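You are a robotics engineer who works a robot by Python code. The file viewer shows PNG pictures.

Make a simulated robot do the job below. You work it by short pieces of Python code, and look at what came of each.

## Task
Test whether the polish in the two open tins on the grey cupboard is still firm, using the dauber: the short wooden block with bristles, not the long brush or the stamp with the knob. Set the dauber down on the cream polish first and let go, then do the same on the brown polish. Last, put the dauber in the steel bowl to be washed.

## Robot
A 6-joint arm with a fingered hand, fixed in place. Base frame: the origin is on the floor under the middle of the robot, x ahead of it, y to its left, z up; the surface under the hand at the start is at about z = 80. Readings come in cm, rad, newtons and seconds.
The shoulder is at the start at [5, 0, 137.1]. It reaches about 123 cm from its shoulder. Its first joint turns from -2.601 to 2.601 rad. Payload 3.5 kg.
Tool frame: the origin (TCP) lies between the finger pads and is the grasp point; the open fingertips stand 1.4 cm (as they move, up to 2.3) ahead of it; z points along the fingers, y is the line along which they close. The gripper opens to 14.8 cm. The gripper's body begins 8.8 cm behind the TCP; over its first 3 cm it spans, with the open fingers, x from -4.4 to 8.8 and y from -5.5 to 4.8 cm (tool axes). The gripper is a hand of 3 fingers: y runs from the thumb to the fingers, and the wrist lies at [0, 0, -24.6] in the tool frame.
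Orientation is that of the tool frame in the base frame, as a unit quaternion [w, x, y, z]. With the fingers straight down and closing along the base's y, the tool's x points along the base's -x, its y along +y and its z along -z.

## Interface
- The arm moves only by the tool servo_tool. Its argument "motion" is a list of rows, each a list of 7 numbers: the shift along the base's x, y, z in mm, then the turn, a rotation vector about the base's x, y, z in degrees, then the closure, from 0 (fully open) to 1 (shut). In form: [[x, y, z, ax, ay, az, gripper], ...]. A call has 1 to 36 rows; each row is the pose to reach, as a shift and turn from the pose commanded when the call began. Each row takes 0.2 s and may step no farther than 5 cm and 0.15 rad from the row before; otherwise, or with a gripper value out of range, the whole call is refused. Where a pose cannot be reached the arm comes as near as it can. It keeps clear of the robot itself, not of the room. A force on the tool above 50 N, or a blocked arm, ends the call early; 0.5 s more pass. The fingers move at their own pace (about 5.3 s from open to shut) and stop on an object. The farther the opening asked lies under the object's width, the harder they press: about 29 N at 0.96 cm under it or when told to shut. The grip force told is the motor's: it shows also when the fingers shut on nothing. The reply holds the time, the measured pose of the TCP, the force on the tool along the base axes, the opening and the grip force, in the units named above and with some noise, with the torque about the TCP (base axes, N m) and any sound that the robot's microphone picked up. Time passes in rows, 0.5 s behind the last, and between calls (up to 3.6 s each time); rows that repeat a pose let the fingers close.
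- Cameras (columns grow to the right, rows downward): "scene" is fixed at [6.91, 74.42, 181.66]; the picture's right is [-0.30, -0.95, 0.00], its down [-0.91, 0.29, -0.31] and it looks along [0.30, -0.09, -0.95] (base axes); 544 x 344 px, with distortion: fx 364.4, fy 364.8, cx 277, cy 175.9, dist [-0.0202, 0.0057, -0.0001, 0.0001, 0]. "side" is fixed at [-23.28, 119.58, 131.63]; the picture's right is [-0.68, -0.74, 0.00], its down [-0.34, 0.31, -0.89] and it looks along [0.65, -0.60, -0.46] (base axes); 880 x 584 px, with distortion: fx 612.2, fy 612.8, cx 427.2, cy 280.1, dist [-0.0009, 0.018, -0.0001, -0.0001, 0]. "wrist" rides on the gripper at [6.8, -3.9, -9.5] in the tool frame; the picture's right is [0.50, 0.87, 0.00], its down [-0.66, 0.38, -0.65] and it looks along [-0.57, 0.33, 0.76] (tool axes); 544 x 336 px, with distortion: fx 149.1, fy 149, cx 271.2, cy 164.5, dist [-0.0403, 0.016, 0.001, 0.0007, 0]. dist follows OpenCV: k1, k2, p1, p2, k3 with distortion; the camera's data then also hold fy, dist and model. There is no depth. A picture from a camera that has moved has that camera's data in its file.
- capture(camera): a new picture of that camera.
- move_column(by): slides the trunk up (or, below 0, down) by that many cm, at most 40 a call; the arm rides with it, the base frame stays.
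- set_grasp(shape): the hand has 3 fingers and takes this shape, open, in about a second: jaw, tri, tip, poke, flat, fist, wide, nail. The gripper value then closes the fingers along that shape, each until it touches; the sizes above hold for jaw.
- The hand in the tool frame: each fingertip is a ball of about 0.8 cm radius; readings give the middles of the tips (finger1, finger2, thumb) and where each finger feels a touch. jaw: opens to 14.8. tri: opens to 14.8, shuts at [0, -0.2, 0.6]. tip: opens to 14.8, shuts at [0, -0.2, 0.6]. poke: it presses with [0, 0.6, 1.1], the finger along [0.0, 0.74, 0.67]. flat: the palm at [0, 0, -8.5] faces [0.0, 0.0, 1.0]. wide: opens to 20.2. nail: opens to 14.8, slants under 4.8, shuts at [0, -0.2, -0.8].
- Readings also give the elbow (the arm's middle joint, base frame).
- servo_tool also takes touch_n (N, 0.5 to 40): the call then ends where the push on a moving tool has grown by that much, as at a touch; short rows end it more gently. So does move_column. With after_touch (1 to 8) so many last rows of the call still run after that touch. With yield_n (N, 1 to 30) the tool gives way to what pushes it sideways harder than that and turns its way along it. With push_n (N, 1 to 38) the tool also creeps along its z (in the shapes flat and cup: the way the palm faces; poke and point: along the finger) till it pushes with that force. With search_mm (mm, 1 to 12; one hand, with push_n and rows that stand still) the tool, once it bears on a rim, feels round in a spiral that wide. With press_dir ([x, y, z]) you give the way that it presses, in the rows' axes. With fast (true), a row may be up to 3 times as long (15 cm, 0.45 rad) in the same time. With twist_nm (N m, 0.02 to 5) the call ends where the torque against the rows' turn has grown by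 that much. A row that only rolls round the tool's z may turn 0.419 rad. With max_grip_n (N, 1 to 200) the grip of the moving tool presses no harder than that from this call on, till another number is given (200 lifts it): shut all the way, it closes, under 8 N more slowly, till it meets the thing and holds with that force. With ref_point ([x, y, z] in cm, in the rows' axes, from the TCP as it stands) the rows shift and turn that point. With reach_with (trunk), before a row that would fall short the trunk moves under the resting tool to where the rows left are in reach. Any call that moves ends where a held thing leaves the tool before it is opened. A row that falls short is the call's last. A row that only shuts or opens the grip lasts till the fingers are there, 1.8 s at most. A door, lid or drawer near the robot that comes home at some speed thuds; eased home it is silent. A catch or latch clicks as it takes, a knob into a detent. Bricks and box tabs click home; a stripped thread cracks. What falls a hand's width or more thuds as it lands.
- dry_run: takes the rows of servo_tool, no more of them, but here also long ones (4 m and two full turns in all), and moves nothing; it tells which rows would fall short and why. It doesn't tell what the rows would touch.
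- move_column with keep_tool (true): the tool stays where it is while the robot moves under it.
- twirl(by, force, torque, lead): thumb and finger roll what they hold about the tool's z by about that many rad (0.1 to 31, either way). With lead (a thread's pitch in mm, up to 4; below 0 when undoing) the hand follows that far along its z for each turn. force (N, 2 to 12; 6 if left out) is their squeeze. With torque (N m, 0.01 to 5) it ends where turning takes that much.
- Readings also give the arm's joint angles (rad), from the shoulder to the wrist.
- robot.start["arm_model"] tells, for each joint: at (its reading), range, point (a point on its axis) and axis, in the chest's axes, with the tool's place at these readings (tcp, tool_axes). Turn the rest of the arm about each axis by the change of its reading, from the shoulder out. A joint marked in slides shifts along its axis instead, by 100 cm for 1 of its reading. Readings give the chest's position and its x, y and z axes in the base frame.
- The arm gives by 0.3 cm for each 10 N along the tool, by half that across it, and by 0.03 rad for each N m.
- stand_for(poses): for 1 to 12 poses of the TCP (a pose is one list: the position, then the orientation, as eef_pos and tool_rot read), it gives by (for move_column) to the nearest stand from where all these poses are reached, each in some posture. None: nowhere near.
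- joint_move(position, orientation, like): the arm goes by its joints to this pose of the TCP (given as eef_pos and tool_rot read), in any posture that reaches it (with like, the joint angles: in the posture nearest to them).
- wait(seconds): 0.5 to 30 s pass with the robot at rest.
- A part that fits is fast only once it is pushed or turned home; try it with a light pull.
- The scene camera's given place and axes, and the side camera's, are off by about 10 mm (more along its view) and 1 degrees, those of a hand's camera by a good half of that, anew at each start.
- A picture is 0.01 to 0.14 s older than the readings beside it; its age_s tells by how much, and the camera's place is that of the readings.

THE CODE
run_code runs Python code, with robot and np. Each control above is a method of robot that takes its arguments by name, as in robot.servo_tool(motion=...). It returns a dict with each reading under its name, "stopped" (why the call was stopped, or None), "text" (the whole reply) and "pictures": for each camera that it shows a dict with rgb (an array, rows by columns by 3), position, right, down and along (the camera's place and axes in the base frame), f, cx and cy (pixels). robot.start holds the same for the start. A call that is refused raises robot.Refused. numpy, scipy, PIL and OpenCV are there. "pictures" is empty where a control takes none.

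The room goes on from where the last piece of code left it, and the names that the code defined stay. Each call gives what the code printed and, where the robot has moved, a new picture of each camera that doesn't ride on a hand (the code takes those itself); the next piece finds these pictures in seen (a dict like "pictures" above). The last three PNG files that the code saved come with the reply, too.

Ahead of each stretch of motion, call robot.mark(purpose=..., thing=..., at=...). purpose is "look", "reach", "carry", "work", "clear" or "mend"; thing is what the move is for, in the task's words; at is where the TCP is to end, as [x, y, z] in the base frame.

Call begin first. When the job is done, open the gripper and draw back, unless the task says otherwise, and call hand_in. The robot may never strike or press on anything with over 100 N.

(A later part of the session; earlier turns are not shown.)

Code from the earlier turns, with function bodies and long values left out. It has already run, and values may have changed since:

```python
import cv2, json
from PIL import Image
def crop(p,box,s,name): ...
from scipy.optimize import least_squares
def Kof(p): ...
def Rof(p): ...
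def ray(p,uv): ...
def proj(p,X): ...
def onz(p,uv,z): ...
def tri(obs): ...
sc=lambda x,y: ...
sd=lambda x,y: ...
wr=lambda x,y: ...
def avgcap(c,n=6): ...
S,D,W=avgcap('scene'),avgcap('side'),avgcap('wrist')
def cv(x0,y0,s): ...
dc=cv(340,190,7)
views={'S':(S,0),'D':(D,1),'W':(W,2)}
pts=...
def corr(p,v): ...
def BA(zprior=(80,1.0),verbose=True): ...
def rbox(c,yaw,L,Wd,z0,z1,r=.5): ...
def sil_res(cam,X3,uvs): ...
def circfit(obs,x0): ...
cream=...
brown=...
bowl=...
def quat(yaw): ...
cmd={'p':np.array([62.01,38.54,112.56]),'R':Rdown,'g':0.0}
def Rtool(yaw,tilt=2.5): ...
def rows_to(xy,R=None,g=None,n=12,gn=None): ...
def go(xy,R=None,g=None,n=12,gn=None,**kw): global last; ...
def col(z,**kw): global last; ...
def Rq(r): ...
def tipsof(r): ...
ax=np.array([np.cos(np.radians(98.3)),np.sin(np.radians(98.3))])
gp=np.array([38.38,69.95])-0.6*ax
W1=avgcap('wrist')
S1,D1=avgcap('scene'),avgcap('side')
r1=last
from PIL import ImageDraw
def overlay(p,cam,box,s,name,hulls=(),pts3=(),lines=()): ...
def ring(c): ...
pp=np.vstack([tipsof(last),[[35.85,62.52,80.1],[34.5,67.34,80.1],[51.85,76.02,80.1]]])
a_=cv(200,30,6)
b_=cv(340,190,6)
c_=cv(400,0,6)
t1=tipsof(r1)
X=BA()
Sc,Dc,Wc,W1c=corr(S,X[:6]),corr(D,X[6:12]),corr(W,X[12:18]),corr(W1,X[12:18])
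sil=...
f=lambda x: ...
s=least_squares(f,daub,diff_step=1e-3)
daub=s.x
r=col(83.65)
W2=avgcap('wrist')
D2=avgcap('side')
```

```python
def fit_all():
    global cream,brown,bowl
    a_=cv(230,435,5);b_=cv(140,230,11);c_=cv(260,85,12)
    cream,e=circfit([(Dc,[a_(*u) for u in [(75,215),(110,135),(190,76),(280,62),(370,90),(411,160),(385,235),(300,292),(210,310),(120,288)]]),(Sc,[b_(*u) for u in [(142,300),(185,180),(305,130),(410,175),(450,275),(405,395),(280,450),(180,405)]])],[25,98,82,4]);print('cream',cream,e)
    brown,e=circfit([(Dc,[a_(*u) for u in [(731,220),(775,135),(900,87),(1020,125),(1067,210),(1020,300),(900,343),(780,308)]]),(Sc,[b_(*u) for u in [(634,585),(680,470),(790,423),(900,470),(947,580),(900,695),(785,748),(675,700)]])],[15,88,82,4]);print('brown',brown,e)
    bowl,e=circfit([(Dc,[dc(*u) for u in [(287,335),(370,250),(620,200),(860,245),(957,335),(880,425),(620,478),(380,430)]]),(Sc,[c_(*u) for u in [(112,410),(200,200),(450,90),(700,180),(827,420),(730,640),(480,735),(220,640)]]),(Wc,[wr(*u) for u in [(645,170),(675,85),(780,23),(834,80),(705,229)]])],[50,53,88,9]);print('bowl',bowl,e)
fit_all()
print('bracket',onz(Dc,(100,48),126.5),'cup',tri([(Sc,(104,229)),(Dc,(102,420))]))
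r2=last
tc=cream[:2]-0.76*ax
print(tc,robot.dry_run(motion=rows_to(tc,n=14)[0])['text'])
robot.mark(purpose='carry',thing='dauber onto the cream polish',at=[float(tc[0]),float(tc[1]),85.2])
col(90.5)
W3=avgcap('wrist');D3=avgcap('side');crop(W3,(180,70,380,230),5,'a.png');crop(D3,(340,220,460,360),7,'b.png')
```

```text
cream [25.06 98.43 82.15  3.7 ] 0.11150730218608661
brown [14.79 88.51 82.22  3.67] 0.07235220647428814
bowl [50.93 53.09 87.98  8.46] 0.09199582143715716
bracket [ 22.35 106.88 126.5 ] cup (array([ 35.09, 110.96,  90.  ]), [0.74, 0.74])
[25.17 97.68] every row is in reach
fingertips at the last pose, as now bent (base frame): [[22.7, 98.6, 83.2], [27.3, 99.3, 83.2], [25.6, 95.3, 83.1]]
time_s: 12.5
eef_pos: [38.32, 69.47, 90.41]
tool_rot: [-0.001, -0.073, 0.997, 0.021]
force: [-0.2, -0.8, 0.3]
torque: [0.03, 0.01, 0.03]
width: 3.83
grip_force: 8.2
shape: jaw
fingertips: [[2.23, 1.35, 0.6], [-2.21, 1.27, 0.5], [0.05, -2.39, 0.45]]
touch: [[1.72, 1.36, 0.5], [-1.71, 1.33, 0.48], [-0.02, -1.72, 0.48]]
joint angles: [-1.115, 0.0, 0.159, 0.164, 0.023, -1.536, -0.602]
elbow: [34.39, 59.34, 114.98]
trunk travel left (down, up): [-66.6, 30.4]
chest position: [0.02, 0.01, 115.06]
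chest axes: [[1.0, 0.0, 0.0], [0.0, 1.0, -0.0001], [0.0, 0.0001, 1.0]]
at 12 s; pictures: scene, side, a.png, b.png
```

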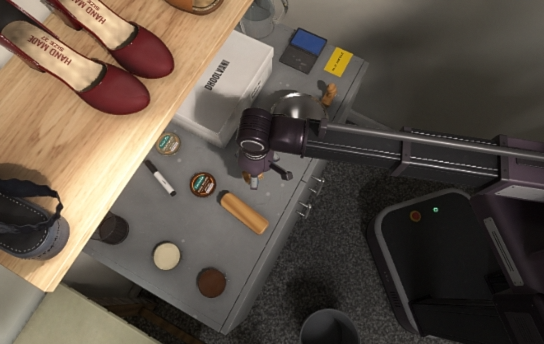

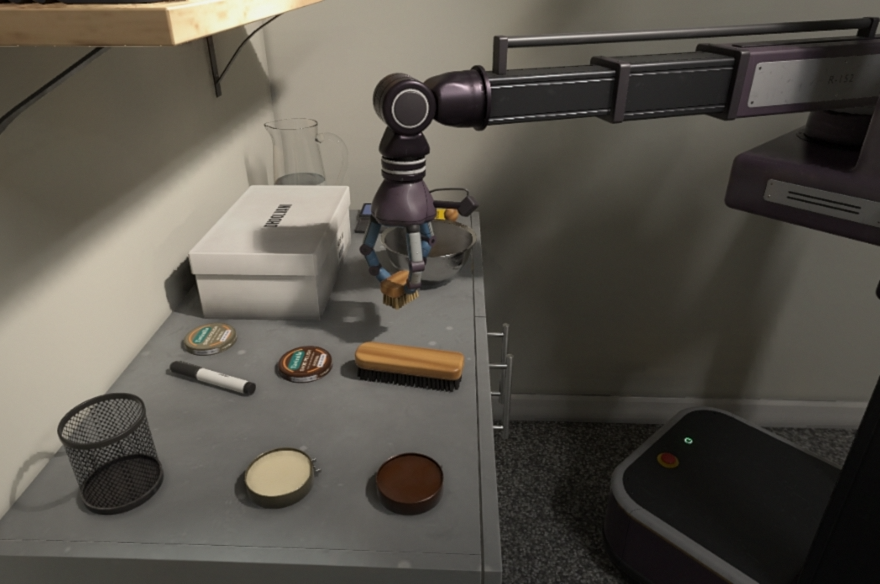

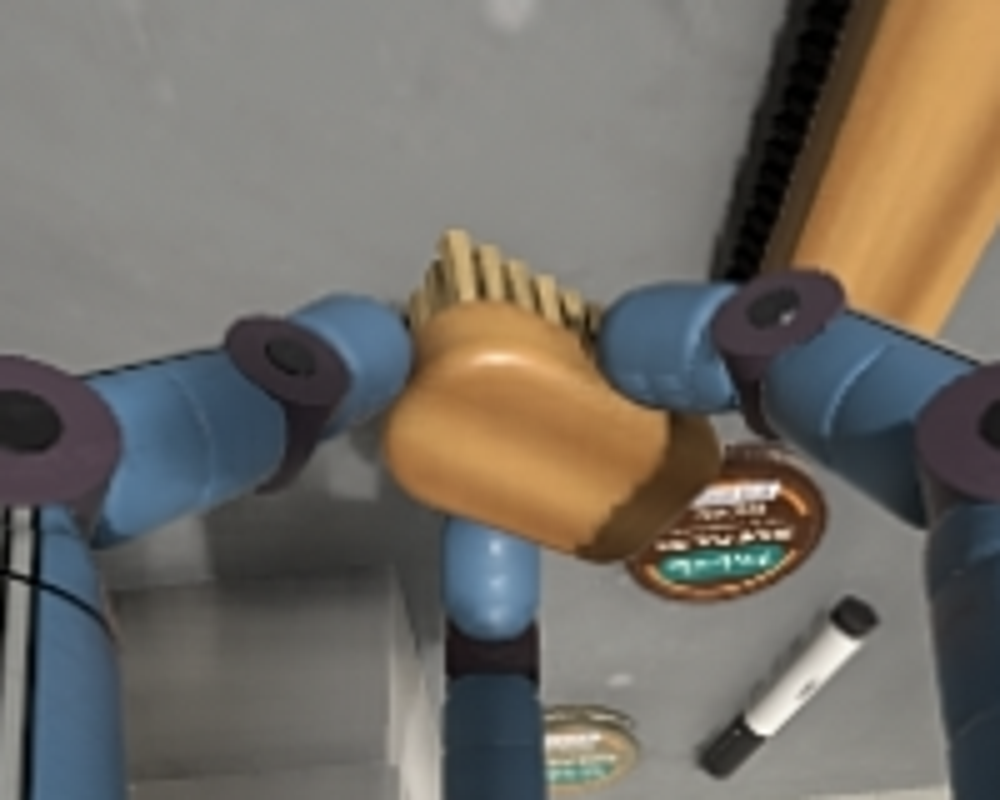

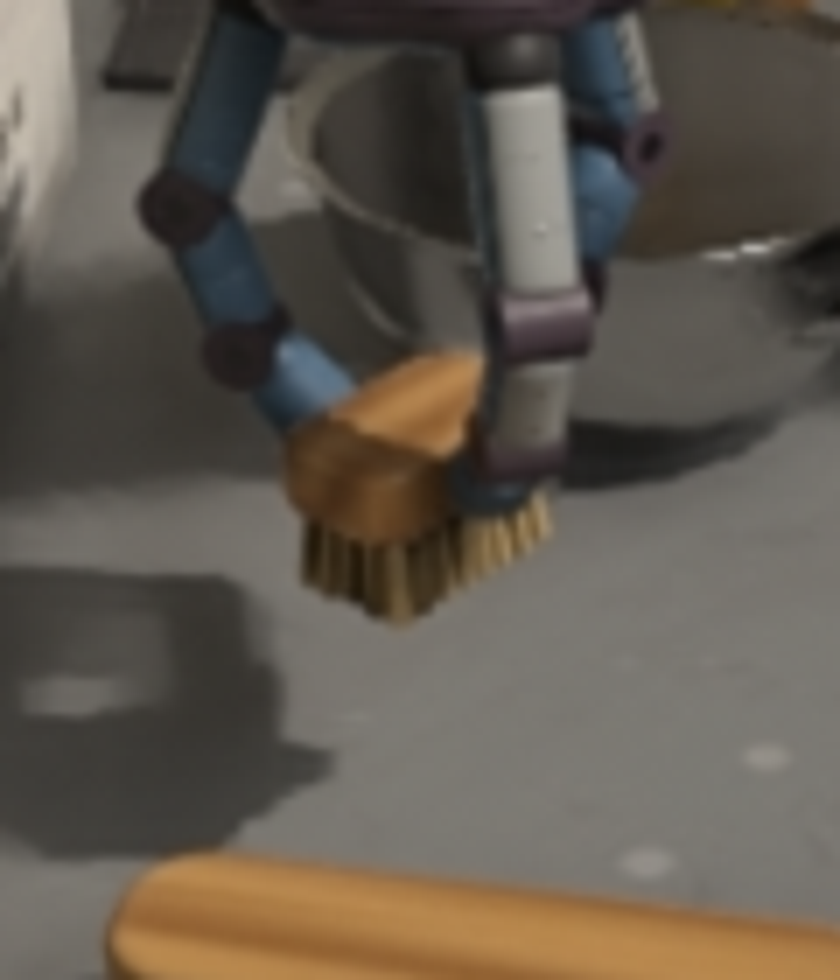

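```python
r3=last
tc=cream[:2]-0.9*ax
go(tc,n=13); r4=last
W4=avgcap('wrist');D4=avgcap('side');S4=avgcap('scene')
W4c=corr(W4,X[12:18])
overlay(W4,W4c,(200,60,380,200),6,'a.png',lines=[ring(cream)],pts3=[[28.23,93.63,80.25],[20.47,93.7,80.25]])
c=np.array(last['eef_pos'][:2])+0.9*ax;dz=last['eef_pos'][2]-83.58
overlay(D4,Dc,(200,370,350,520),7,'b.png',[rbox(c,daub[2],daub[3],daub[4],daub[5]+dz,daub[6]+dz,daub[7])],tipsof(last),[ring(cream)])
```

```text
time_s: 15.6
eef_pos: [25.21, 97.56, 90.44]
tool_rot: [0.0, -0.073, 0.997, 0.019]
force: [-0.7, -0.4, 0.5]
torque: [0.0, -0.01, 0.01]
width: 3.84
grip_force: 8.1
shape: jaw
fingertips: [[2.23, 1.35, 0.6], [-2.21, 1.27, 0.5], [0.04, -2.5, 0.47]]
touch: [[1.79, 1.31, 0.45], [-1.73, 1.25, 0.47], [-0.05, -1.8, 0.49]]
joint angles: [-1.363, 0.0, 0.272, 0.276, 0.012, -1.532, -0.354]
elbow: [23.36, 86.79, 115.08]
joints allow a turn about the tool's z of: [3.316, -2.618]
trunk travel left (down, up): [-66.6, 30.4]
chest position: [0.01, 0.02, 115.11]
chest axes: [[1.0, 0.0, 0.0001], [0.0, 1.0, -0.0002], [-0.0001, 0.0002, 1.0]]
at 16 s; pictures: scene, side, a.png, b.png
```

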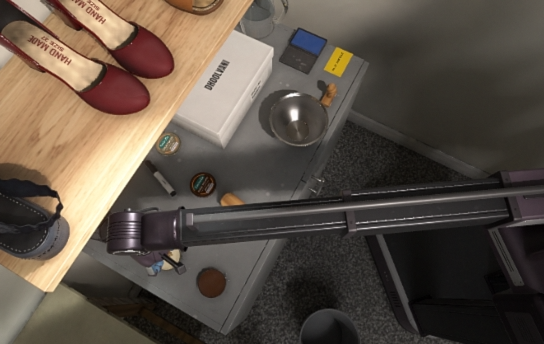

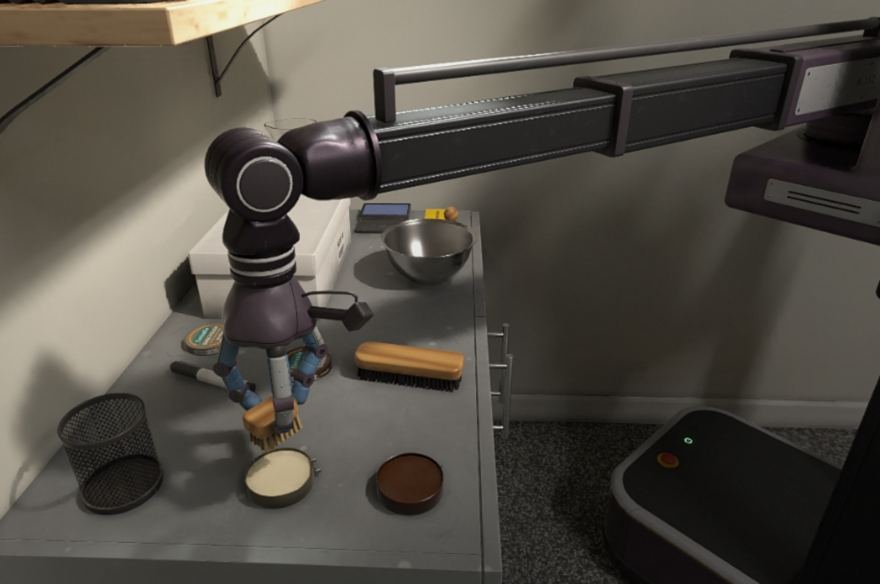

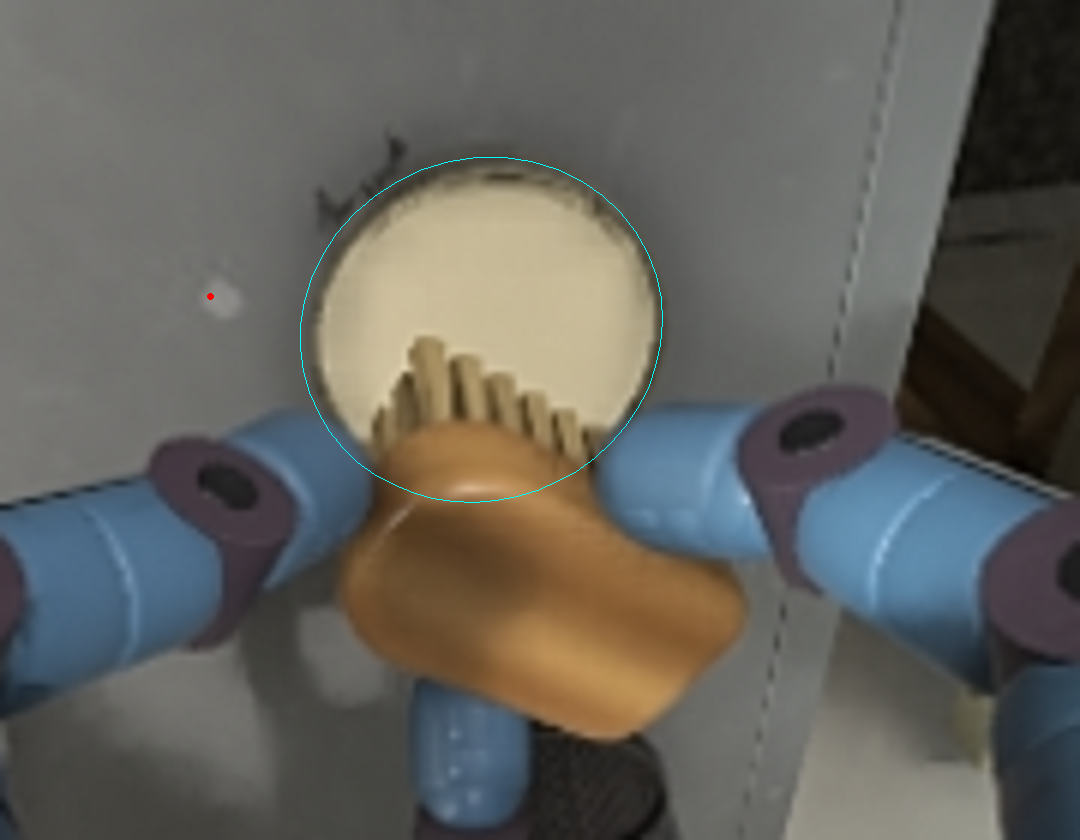

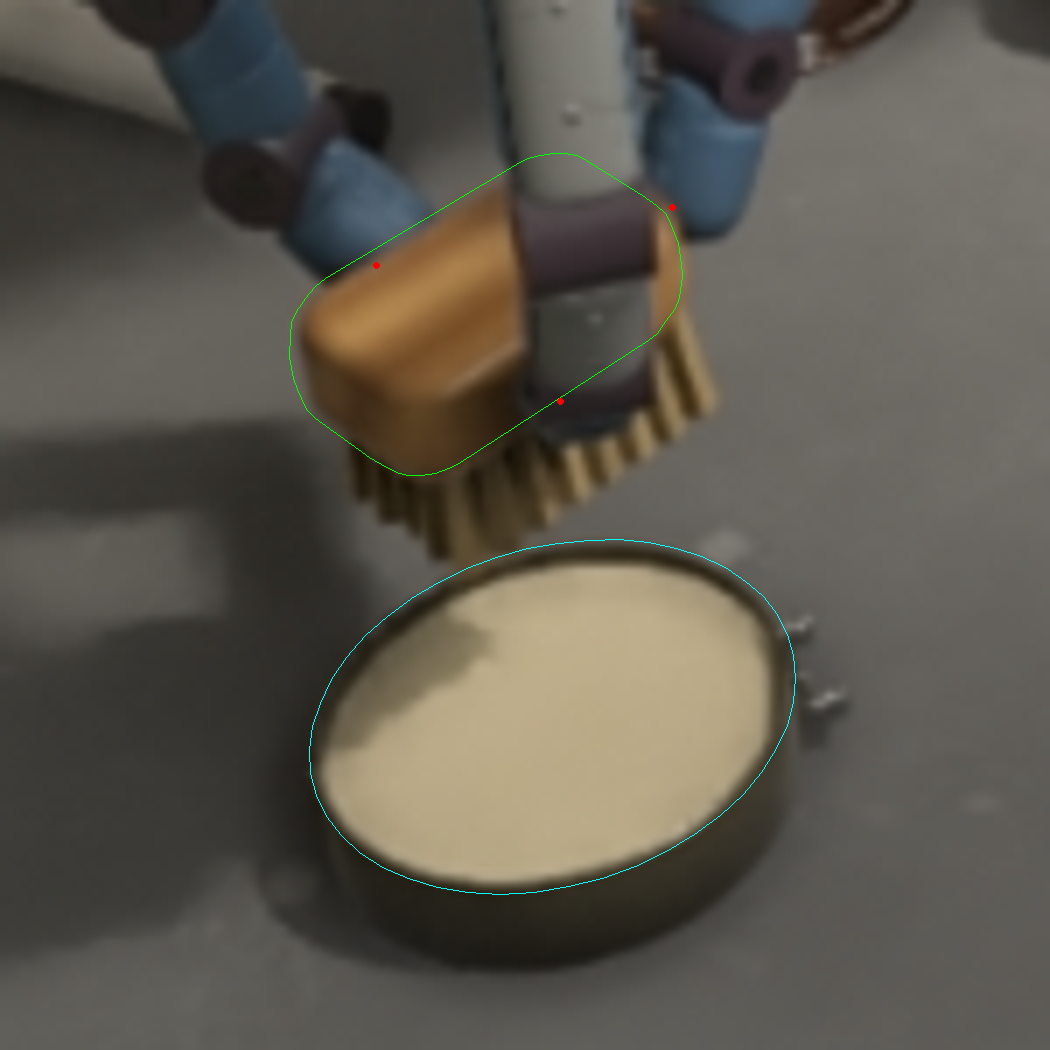

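```python
col(85.1,touch_n=1.5)
W5=avgcap('wrist');D5=avgcap('side')
crop(W5,(200,70,380,210),6,'a.png');crop(D5,(210,390,350,520),7,'b.png')
```

```text
time_s: 19.5
eef_pos: [25.18, 97.61, 85.15]
tool_rot: [-0.001, -0.073, 0.997, 0.021]
force: [0.1, -0.1, 0.9]
torque: [0.0, -0.02, -0.01]
width: 3.83
grip_force: 7.8
shape: jaw
fingertips: [[2.16, 1.27, 0.47], [-2.21, 1.27, 0.5], [0.04, -2.5, 0.47]]
touch: [[1.8, 1.38, 0.52], [-1.7, 1.35, 0.56], [0.02, -1.7, 0.57]]
joint angles: [-1.363, 0.0, 0.272, 0.276, 0.014, -1.531, -0.354]
elbow: [23.55, 86.93, 109.79]
trunk travel left (down, up): [-61.2, 35.8]
chest position: [-0.01, 0.03, 109.7]
chest axes: [[1.0, 0.0, 0.0001], [0.0, 1.0, -0.0002], [-0.0001, 0.0002, 1.0]]
at 20 s; pictures: scene, side, a.png, b.png
```

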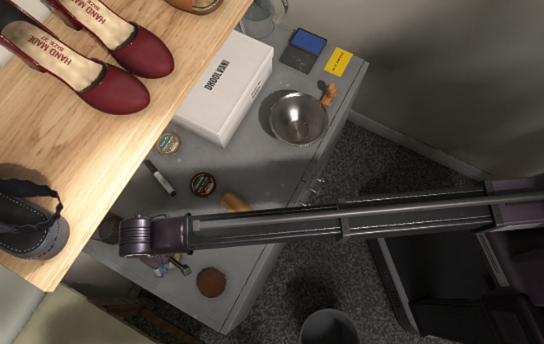

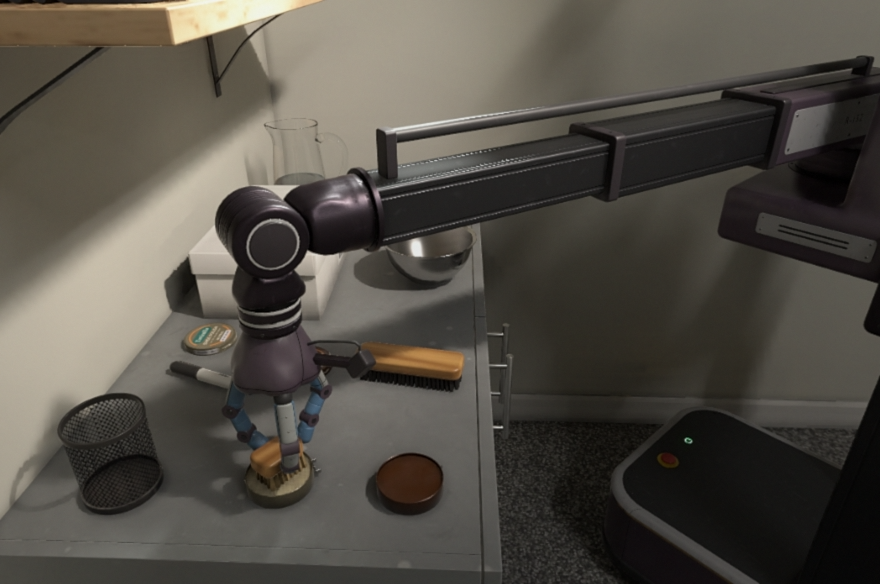

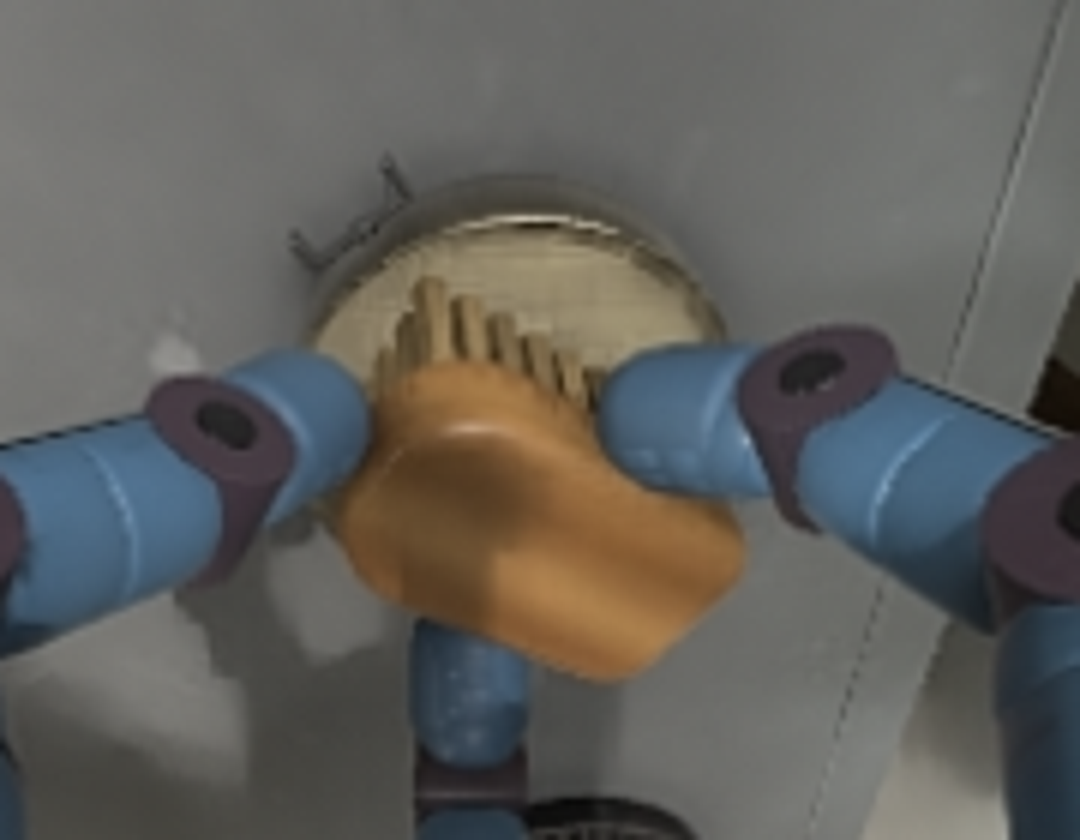

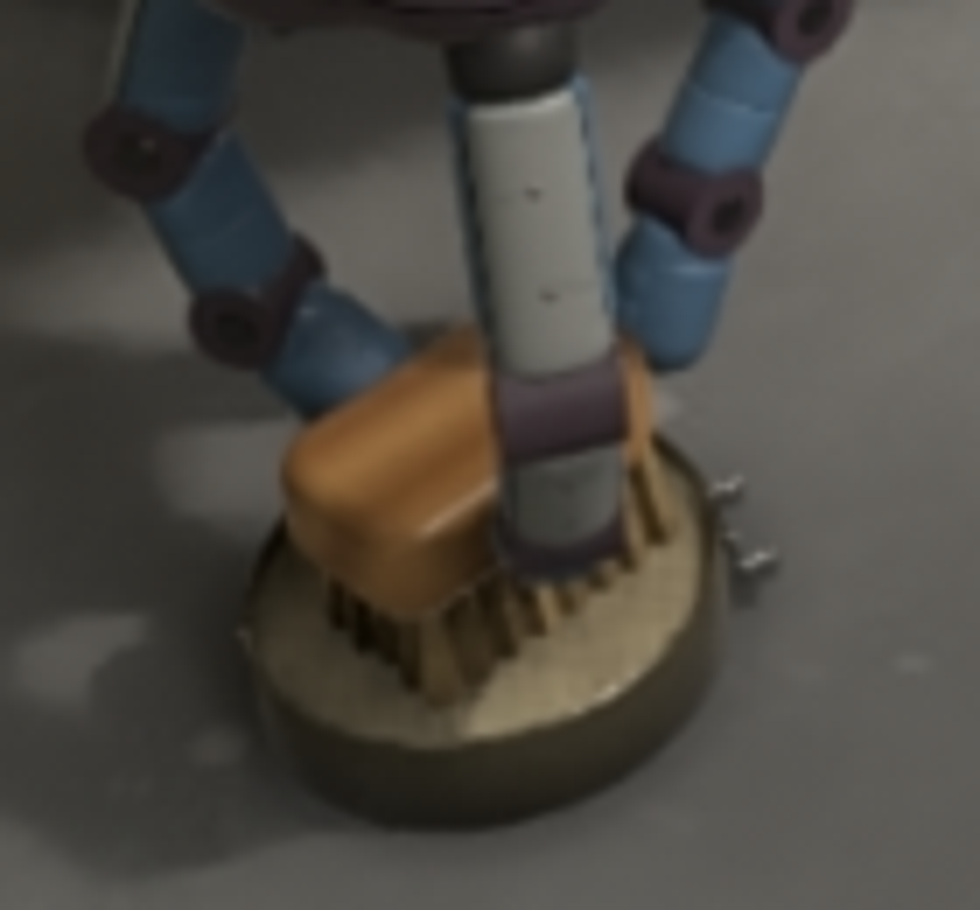

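```python
robot.mark(purpose='clear',thing='dauber on the cream polish',at=[float(v) for v in cmd['p']])
go(cmd['p'][:2],g=.42,n=10,gn=9)
last=robot.wait(seconds=1.5);print(last['text'])
W6=avgcap('wrist');D6=avgcap('side')
crop(W6,(200,70,380,210),6,'a.png');crop(D6,(210,390,350,520),7,'b.png')
```

```text
time_s: 23.5
eef_pos: [25.17, 97.61, 85.15]
tool_rot: [-0.001, -0.073, 0.997, 0.021]
force: [0.0, 0.4, -0.6]
mean force: [0.1, -0.15, 0.14]
torque: [-0.01, -0.01, 0.01]
width: 8.49
grip_force: 0.2
shape: jaw
fingertips: [[4.42, 2.68, 0.58], [-4.38, 2.54, 0.65], [-0.09, -5.16, 0.5]]
joint angles: [-1.363, 0.0, 0.272, 0.276, 0.014, -1.531, -0.354]
elbow: [23.55, 86.93, 109.79]
joints allow a turn about the tool's z of: [3.316, -2.618]
trunk travel left (down, up): [-61.2, 35.8]
chest position: [-0.01, 0.03, 109.7]
chest axes: [[1.0, 0.0, 0.0001], [0.0, 1.0, -0.0002], [-0.0001, 0.0002, 1.0]]
time_s: 25.0
eef_pos: [25.18, 97.61, 85.15]
tool_rot: [-0.001, -0.073, 0.997, 0.021]
force: [0.0, 0.9, 0.0]
mean force: [0.12, 0.15, 0.09]
torque: [-0.04, -0.01, 0.04]
width: 8.49
grip_force: 0.1
shape: jaw
fingertips: [[4.42, 2.68, 0.58], [-4.38, 2.54, 0.65], [-0.09, -5.16, 0.5]]
joint angles: [-1.363, 0.0, 0.272, 0.276, 0.014, -1.531, -0.354]
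elbow: [23.55, 86.93, 109.79]
trunk travel left (down, up): [-61.2, 35.8]
chest position: [-0.01, 0.03, 109.7]
chest axes: [[1.0, 0.0, 0.0001], [0.0, 1.0, -0.0002], [-0.0001, 0.0002, 1.0]]
at 25 s; pictures: scene, side, a.png, b.png
```

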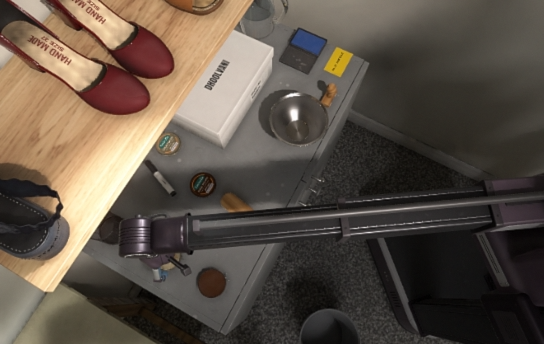

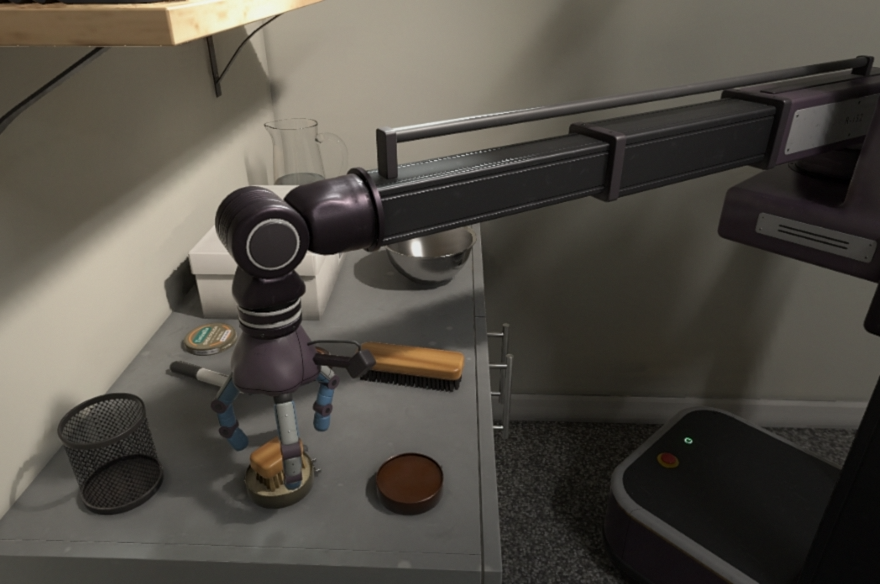

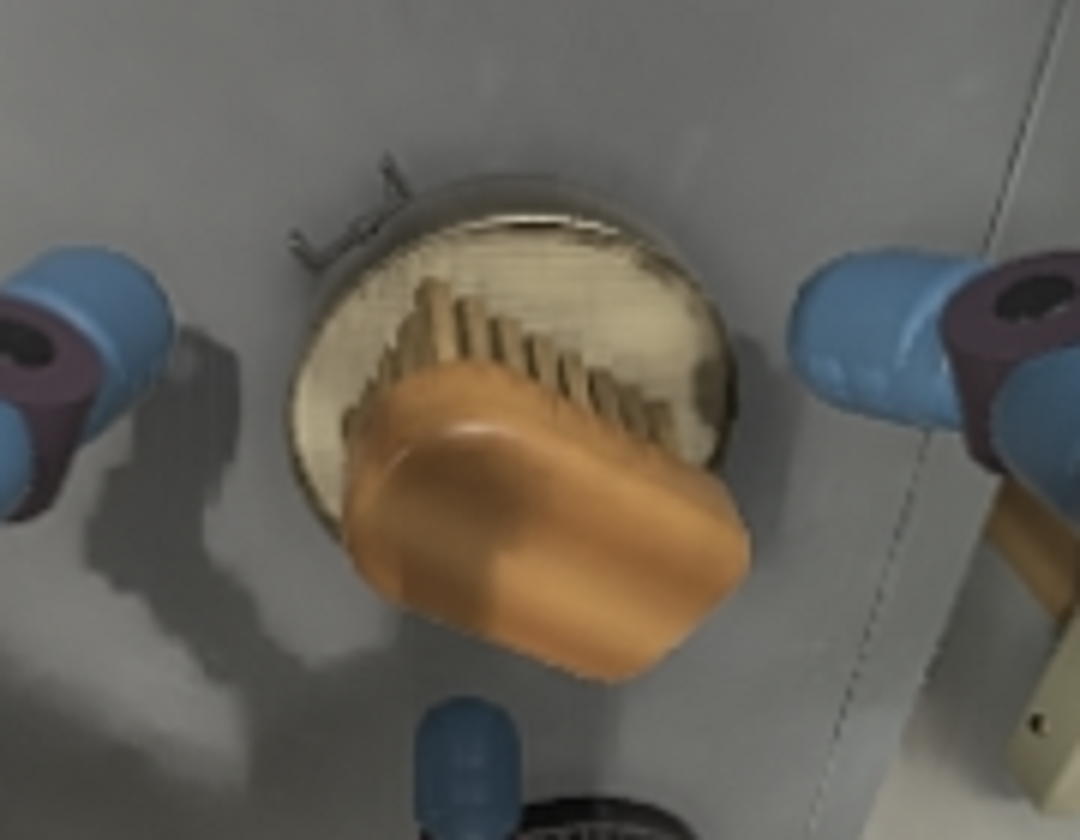

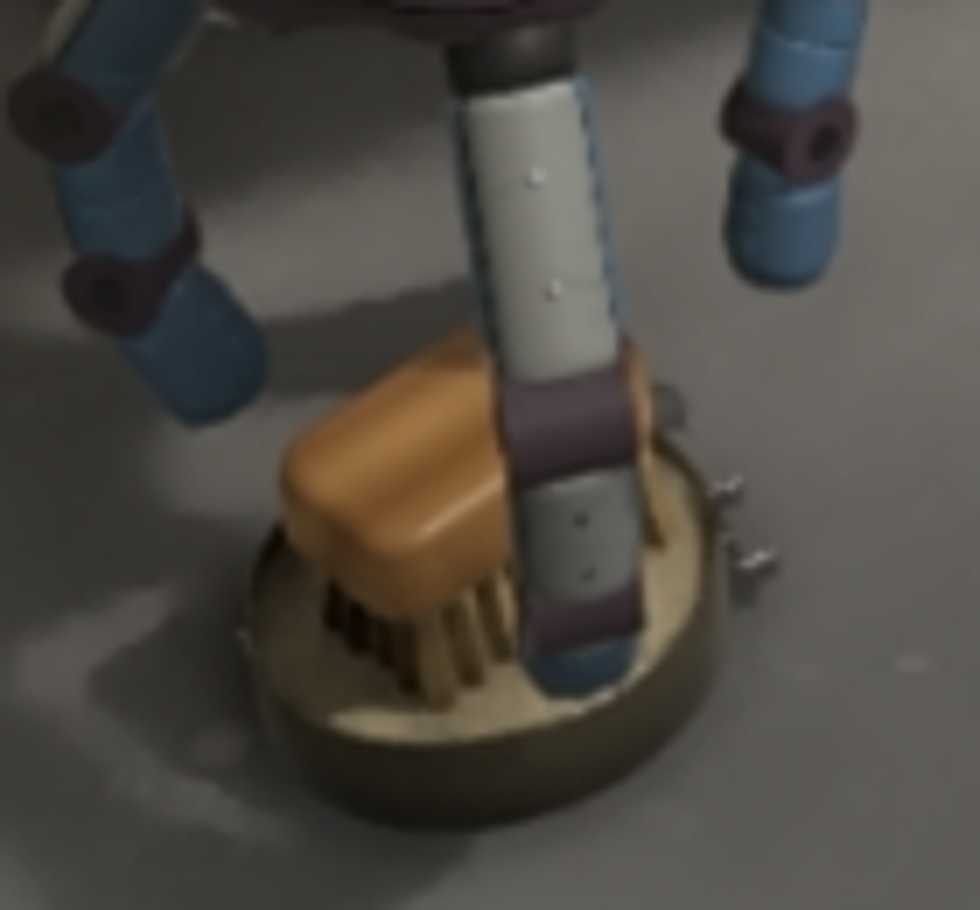

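```python
robot.mark(purpose='reach',thing='dauber',at=[float(v) for v in cmd['p']])
r=go(cmd['p'][:2],g=.8,n=11,gn=10,max_grip_n=8)
if 3.4<r['width']<4.3 and r['grip_force']>5:
    tb=brown[:2]-0.95*ax
    robot.mark(purpose='carry',thing='dauber onto the brown polish',at=[float(tb[0]),float(tb[1]),85.1])
    r=col(88.8)
    if not r['stopped'] and r['width']>3.4:
        go(tb,n=8)
W7=avgcap('wrist');D7=avgcap('side');W7c=corr(W7,X[12:18])
overlay(W7,W7c,(200,60,380,200),6,'a.png',lines=[ring(brown)])
c=np.array(last['eef_pos'][:2])+0.95*ax;dz=last['eef_pos'][2]-83.58
overlay(D7,Dc,(335,380,485,530),7,'b.png',[rbox(c,daub[2],daub[3],daub[4],daub[5]+dz,daub[6]+dz,daub[7])],tipsof(last),[ring(brown)])
```

```text
time_s: 29.0
eef_pos: [25.18, 97.61, 85.15]
tool_rot: [-0.001, -0.073, 0.997, 0.021]
force: [0.2, 0.6, 0.1]
mean force: [-0.03, 0.01, 0.09]
torque: [0.0, 0.0, -0.01]
width: 4.16
grip_force: 8.1
shape: jaw
fingertips: [[2.27, 1.18, 0.53], [-2.26, 1.2, 0.42], [0.03, -2.55, 0.43]]
touch: [[1.81, 1.15, 0.49], [-1.6, 1.19, 0.4], [-0.08, -1.93, 0.55]]
joint angles: [-1.363, 0.0, 0.272, 0.276, 0.014, -1.531, -0.354]
elbow: [23.55, 86.93, 109.79]
joints allow a turn about the tool's z of: [3.316, -2.618]
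trunk travel left (down, up): [-61.2, 35.8]
chest position: [-0.01, 0.04, 109.7]
chest axes: [[1.0, 0.0, 0.0001], [0.0, 1.0, -0.0002], [-0.0001, 0.0002, 1.0]]
time_s: 30.0
eef_pos: [25.14, 97.59, 88.82]
tool_rot: [-0.001, -0.073, 0.997, 0.021]
force: [1.1, 0.3, -0.9]
torque: [-0.01, 0.0, 0.02]
width: 4.16
grip_force: 7.7
shape: jaw
fingertips: [[2.27, 1.18, 0.53], [-2.2, 1.11, 0.52], [0.03, -2.55, 0.43]]
touch: [[1.74, 1.24, 0.51], [-1.68, 1.19, 0.46], [-0.04, -1.9, 0.44]]
joint angles: [-1.363, 0.0, 0.272, 0.276, 0.014, -1.532, -0.354]
elbow: [23.37, 86.44, 113.24]
trunk travel left (down, up): [-64.9, 32.1]
chest position: [0.01, 0.04, 113.33]
chest axes: [[1.0, 0.0, 0.0001], [0.0, 1.0, -0.0001], [-0.0001, 0.0001, 1.0]]
time_s: 32.0
eef_pos: [14.85, 87.61, 88.89]
tool_rot: [-0.001, -0.073, 0.997, 0.021]
force: [0.4, -0.4, 0.5]
torque: [0.04, 0.03, 0.01]
width: 4.16
grip_force: 8.1
shape: jaw
fingertips: [[2.27, 1.18, 0.53], [-2.37, 1.27, 0.53], [0.03, -2.55, 0.43]]
touch: [[1.7, 1.13, 0.5], [-1.65, 1.19, 0.52], [0.01, -1.87, 0.51]]
joint angles: [-1.456, 0.0, 0.213, 0.218, 0.009, -1.531, -0.264]
elbow: [13.62, 76.72, 113.45]
joints allow a turn about the tool's z of: [3.142, -2.618]
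trunk travel left (down, up): [-64.9, 32.1]
chest position: [0.01, 0.04, 113.34]
chest axes: [[1.0, 0.0, 0.0001], [0.0, 1.0, -0.0002], [-0.0001, 0.0002, 1.0]]
at 32 s; pictures: scene, side, a.png, b.png
```

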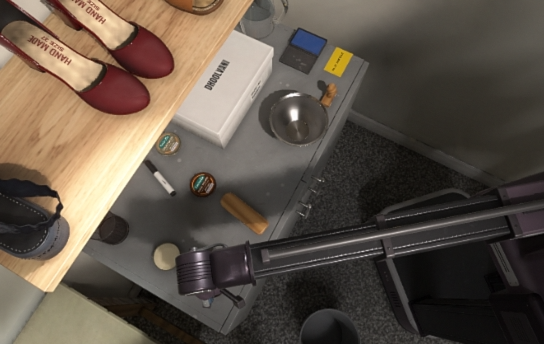

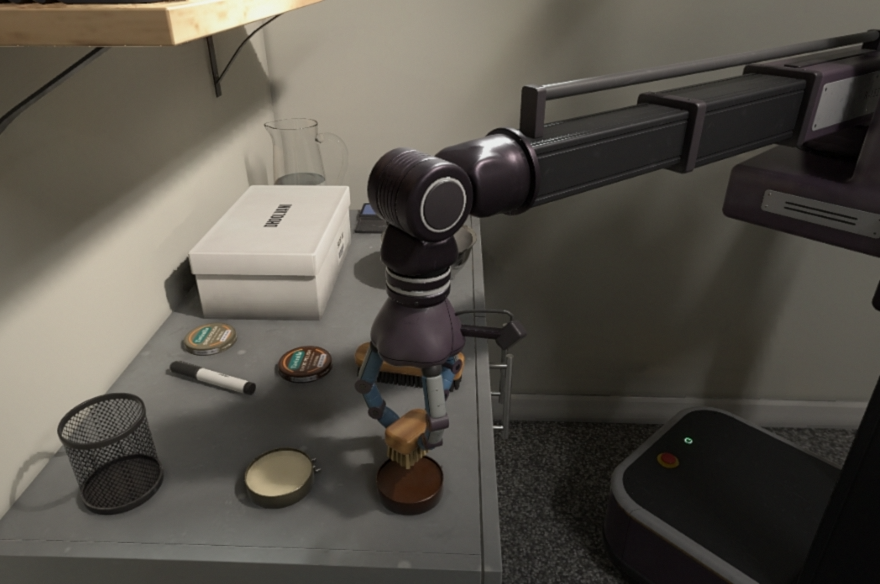

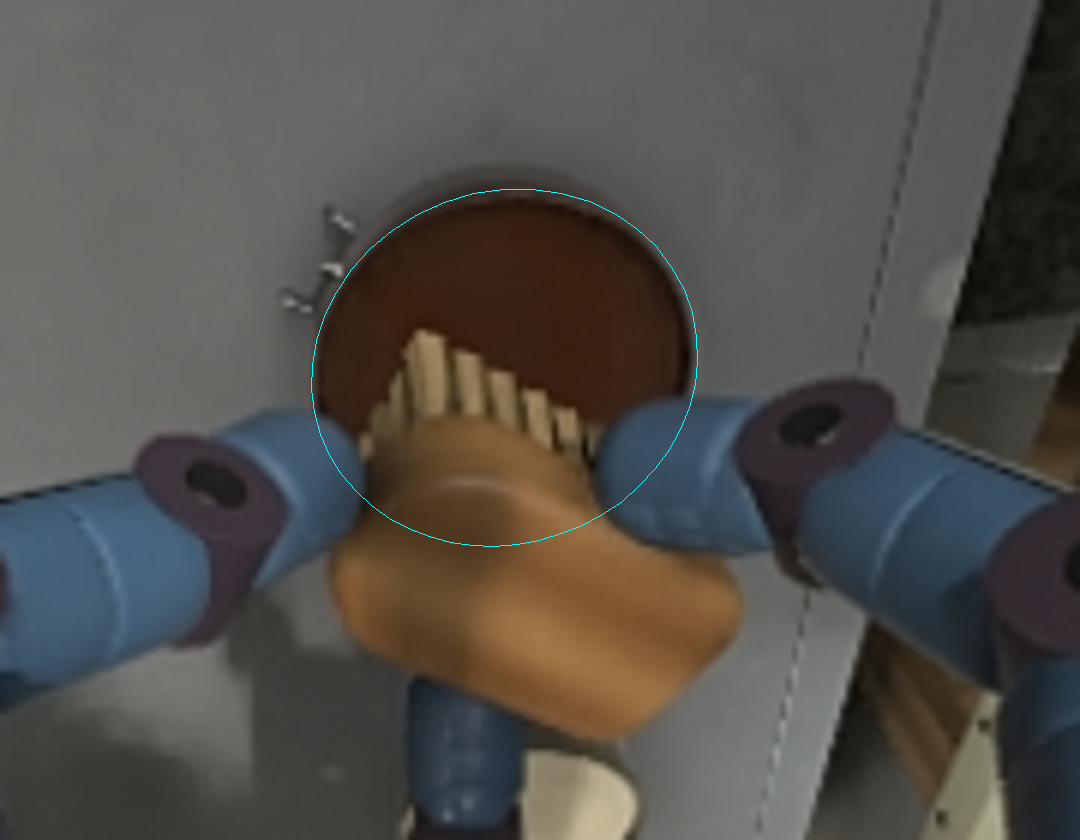

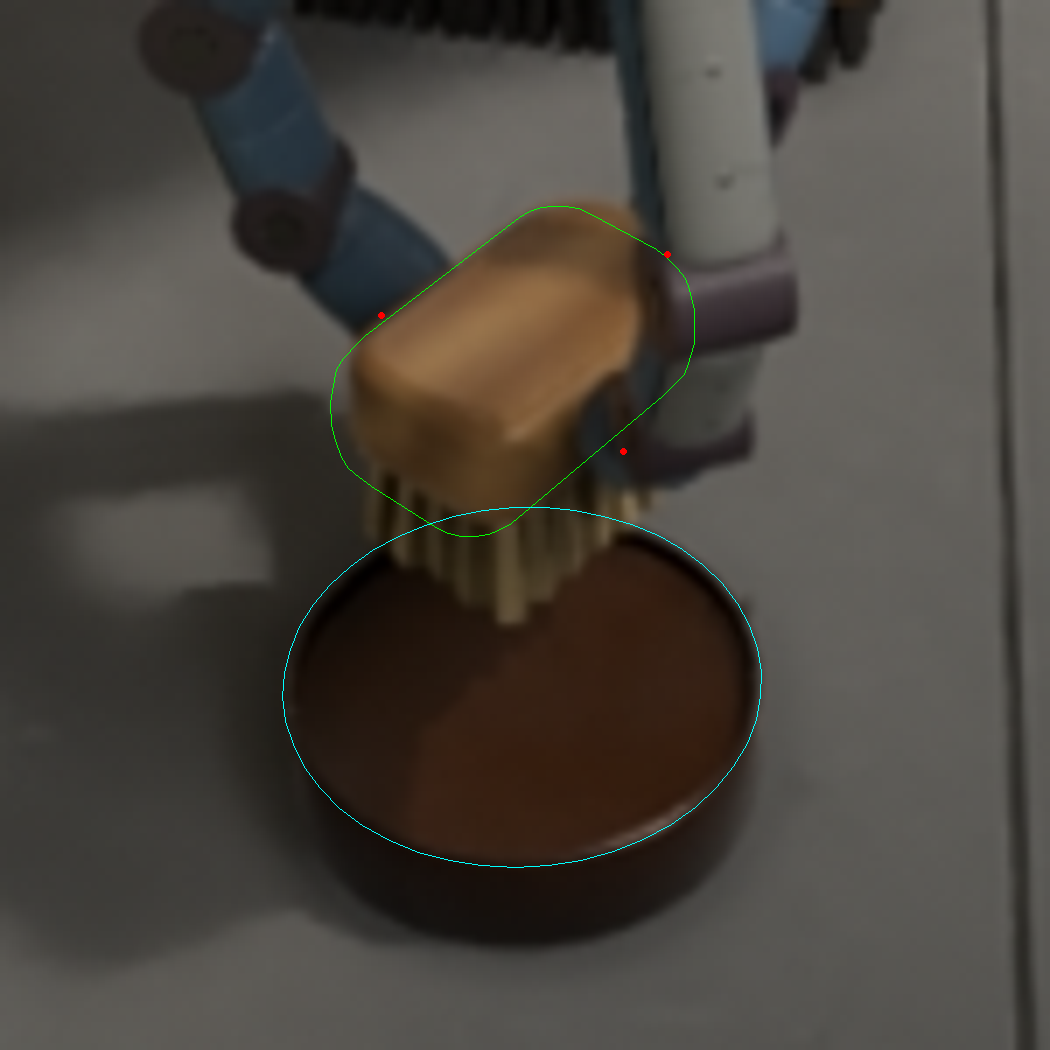

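```python
col(85.05,touch_n=1.5)
W8=avgcap('wrist');D8=avgcap('side')
crop(W8,(200,70,380,210),6,'a.png');crop(D8,(340,400,480,530),7,'b.png')
```

```text
time_s: 35.0
eef_pos: [14.89, 87.62, 85.16]
tool_rot: [-0.001, -0.073, 0.997, 0.021]
force: [0.0, 0.5, 0.1]
torque: [-0.01, 0.0, 0.03]
width: 4.11
grip_force: 7.5
shape: jaw
fingertips: [[2.33, 1.31, 0.47], [-2.37, 1.27, 0.53], [0.04, -2.52, 0.39]]
touch: [[1.7, 1.28, 0.58], [-1.76, 1.21, 0.51], [0.02, -1.93, 0.48]]
joint angles: [-1.456, 0.0, 0.215, 0.218, 0.009, -1.531, -0.262]
elbow: [13.99, 77.06, 109.69]
trunk travel left (down, up): [-61.1, 35.9]
chest position: [0.12, 0.09, 109.73]
chest axes: [[1.0, 0.0, 0.0001], [0.0, 1.0, -0.0001], [-0.0001, 0.0001, 1.0]]
at 35 s; pictures: scene, side, a.png, b.png
```

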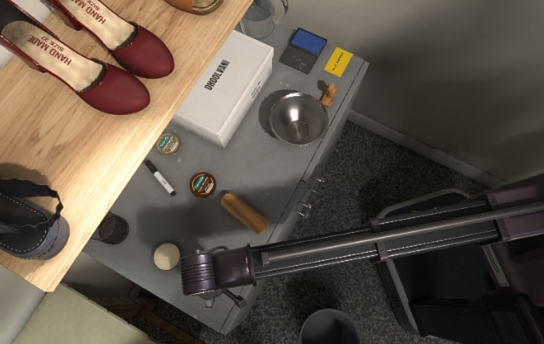

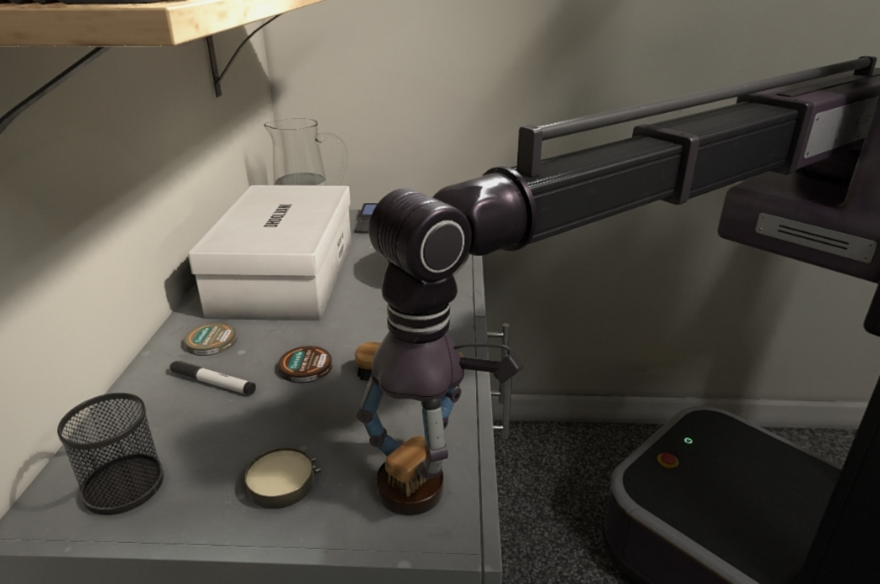

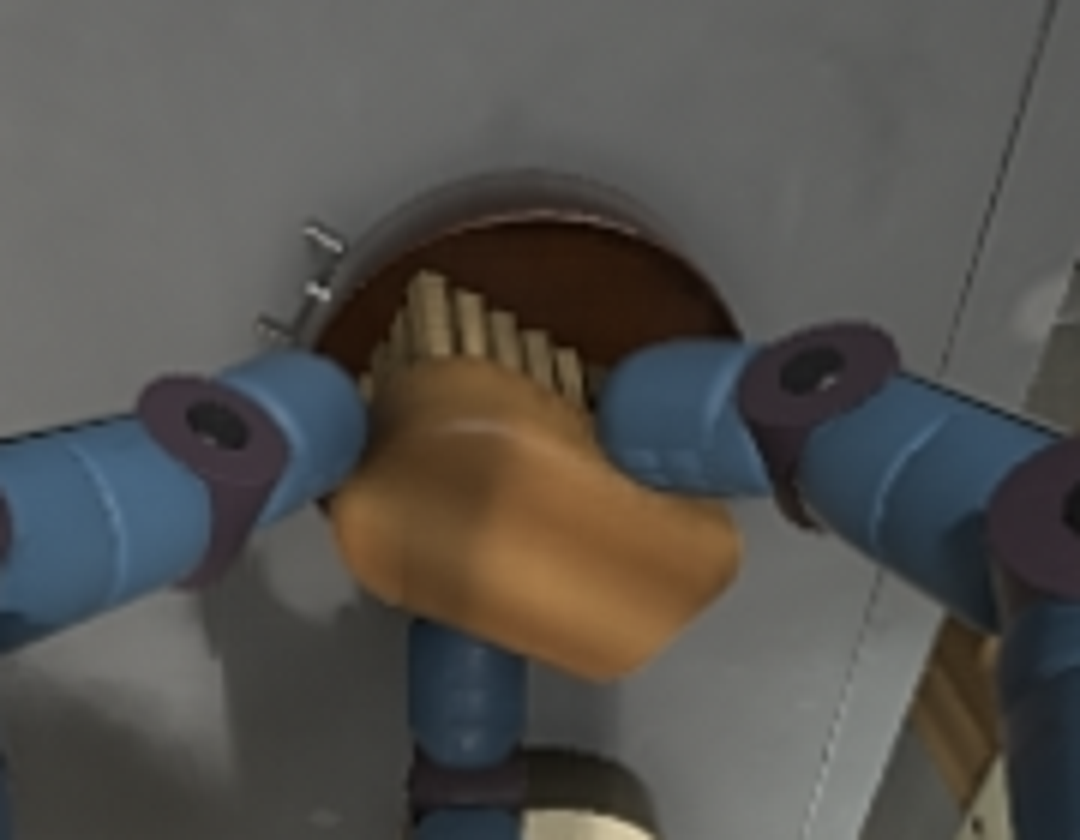

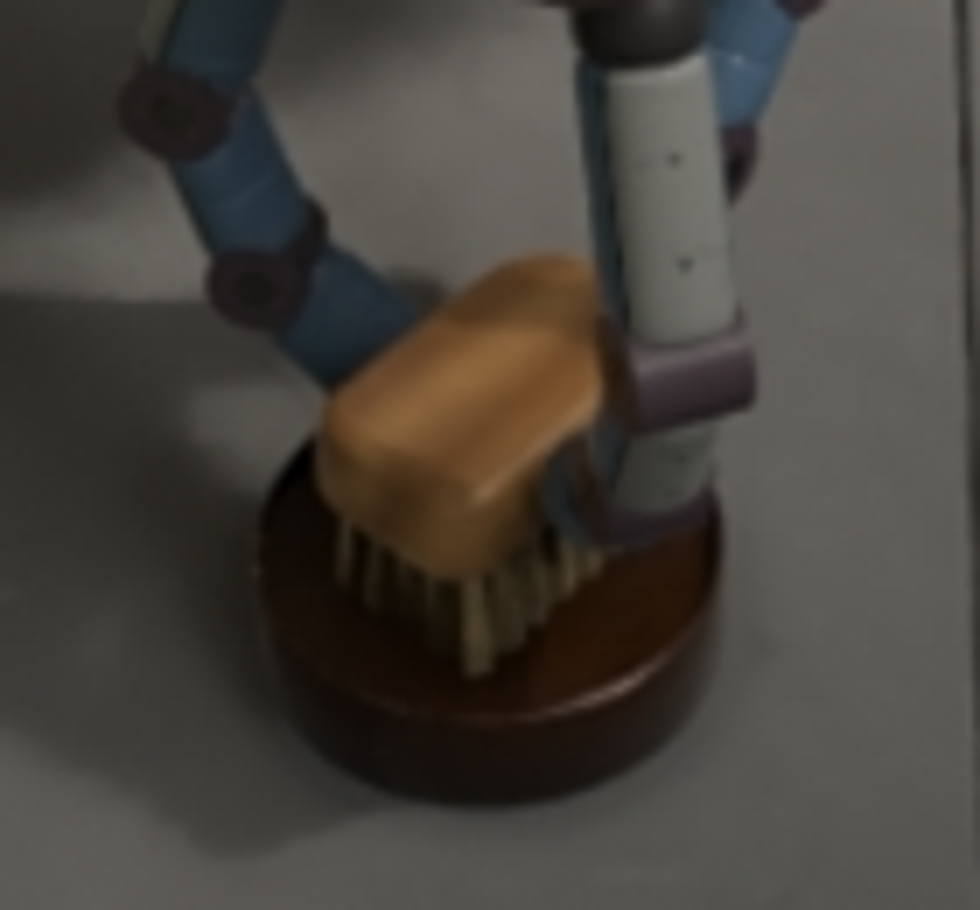

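```python
robot.mark(purpose='clear',thing='dauber on the brown polish',at=[float(v) for v in cmd['p']])
go(cmd['p'][:2],g=.42,n=10,gn=9)
last=robot.wait(seconds=1.5);print(last['text'])
W9=avgcap('wrist');D9=avgcap('side')
crop(W9,(200,70,380,210),6,'a.png');crop(D9,(340,400,480,530),7,'b.png')
# finger outline when half open, for clearance in the bowl (finger2 in picture D1, opening 6.9; D6, opening 8.5)
def prof(r,uvs):
    R=Rq(r);u=R.apply([-.866,.5,0]);n=R.apply([.5,.866,0]);z=R.apply([0,0,1]);out=[]
    for uv in uvs:
        o,d=ray(Dc,uv);p=o+d*((np.array(r['eef_pos'])-o)@n)/(d@n)-r['eef_pos'];out.append([p@u,p@z])
    return np.array(out)
b_=cv(340,190,6);print(prof(r1,[b_(*u) for u in [(209,419),(140,355),(110,355),(110,222),(78,222),(180,45)]]))
```

```text
time_s: 38.8
eef_pos: [14.89, 87.63, 85.15]
tool_rot: [-0.001, -0.073, 0.997, 0.021]
force: [0.3, -0.4, -0.3]
mean force: [0.01, -0.05, 0.29]
torque: [0.02, -0.02, 0.01]
width: 8.55
grip_force: 0.1
shape: jaw
fingertips: [[4.4, 2.5, 0.62], [-4.4, 2.57, 0.6], [-0.01, -5.12, 0.53]]
joint angles: [-1.456, 0.0, 0.215, 0.218, 0.01, -1.531, -0.264]
elbow: [13.99, 77.06, 109.69]
joints allow a turn about the tool's z of: [3.142, -2.618]
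trunk travel left (down, up): [-61.1, 35.9]
chest position: [0.12, 0.1, 109.73]
chest axes: [[1.0, 0.0, 0.0001], [0.0, 1.0, -0.0002], [-0.0001, 0.0002, 1.0]]
time_s: 40.2
eef_pos: [14.89, 87.63, 85.15]
tool_rot: [-0.001, -0.073, 0.997, 0.021]
force: [0.5, 0.5, -0.7]
mean force: [0.01, 0.19, -0.2]
torque: [0.02, 0.03, 0.01]
width: 8.55
grip_force: 0.1
shape: jaw
fingertips: [[4.4, 2.5, 0.62], [-4.4, 2.57, 0.6], [-0.01, -5.12, 0.53]]
joint angles: [-1.456, 0.0, 0.215, 0.218, 0.01, -1.531, -0.262]
elbow: [13.99, 77.06, 109.69]
trunk travel left (down, up): [-61.1, 35.9]
chest position: [0.12, 0.1, 109.73]
chest axes: [[1.0, 0.0, 0.0001], [0.0, 1.0, -0.0002], [-0.0001, 0.0002, 1.0]]
[[ 4.12  0.59]
 [ 5.79 -0.93]
 [ 6.53 -0.86]
 [ 6.42 -4.26]
 [ 7.2  -4.2 ]
 [ 4.63 -8.74]]
at 40 s; pictures: scene, side, a.png, b.png
```

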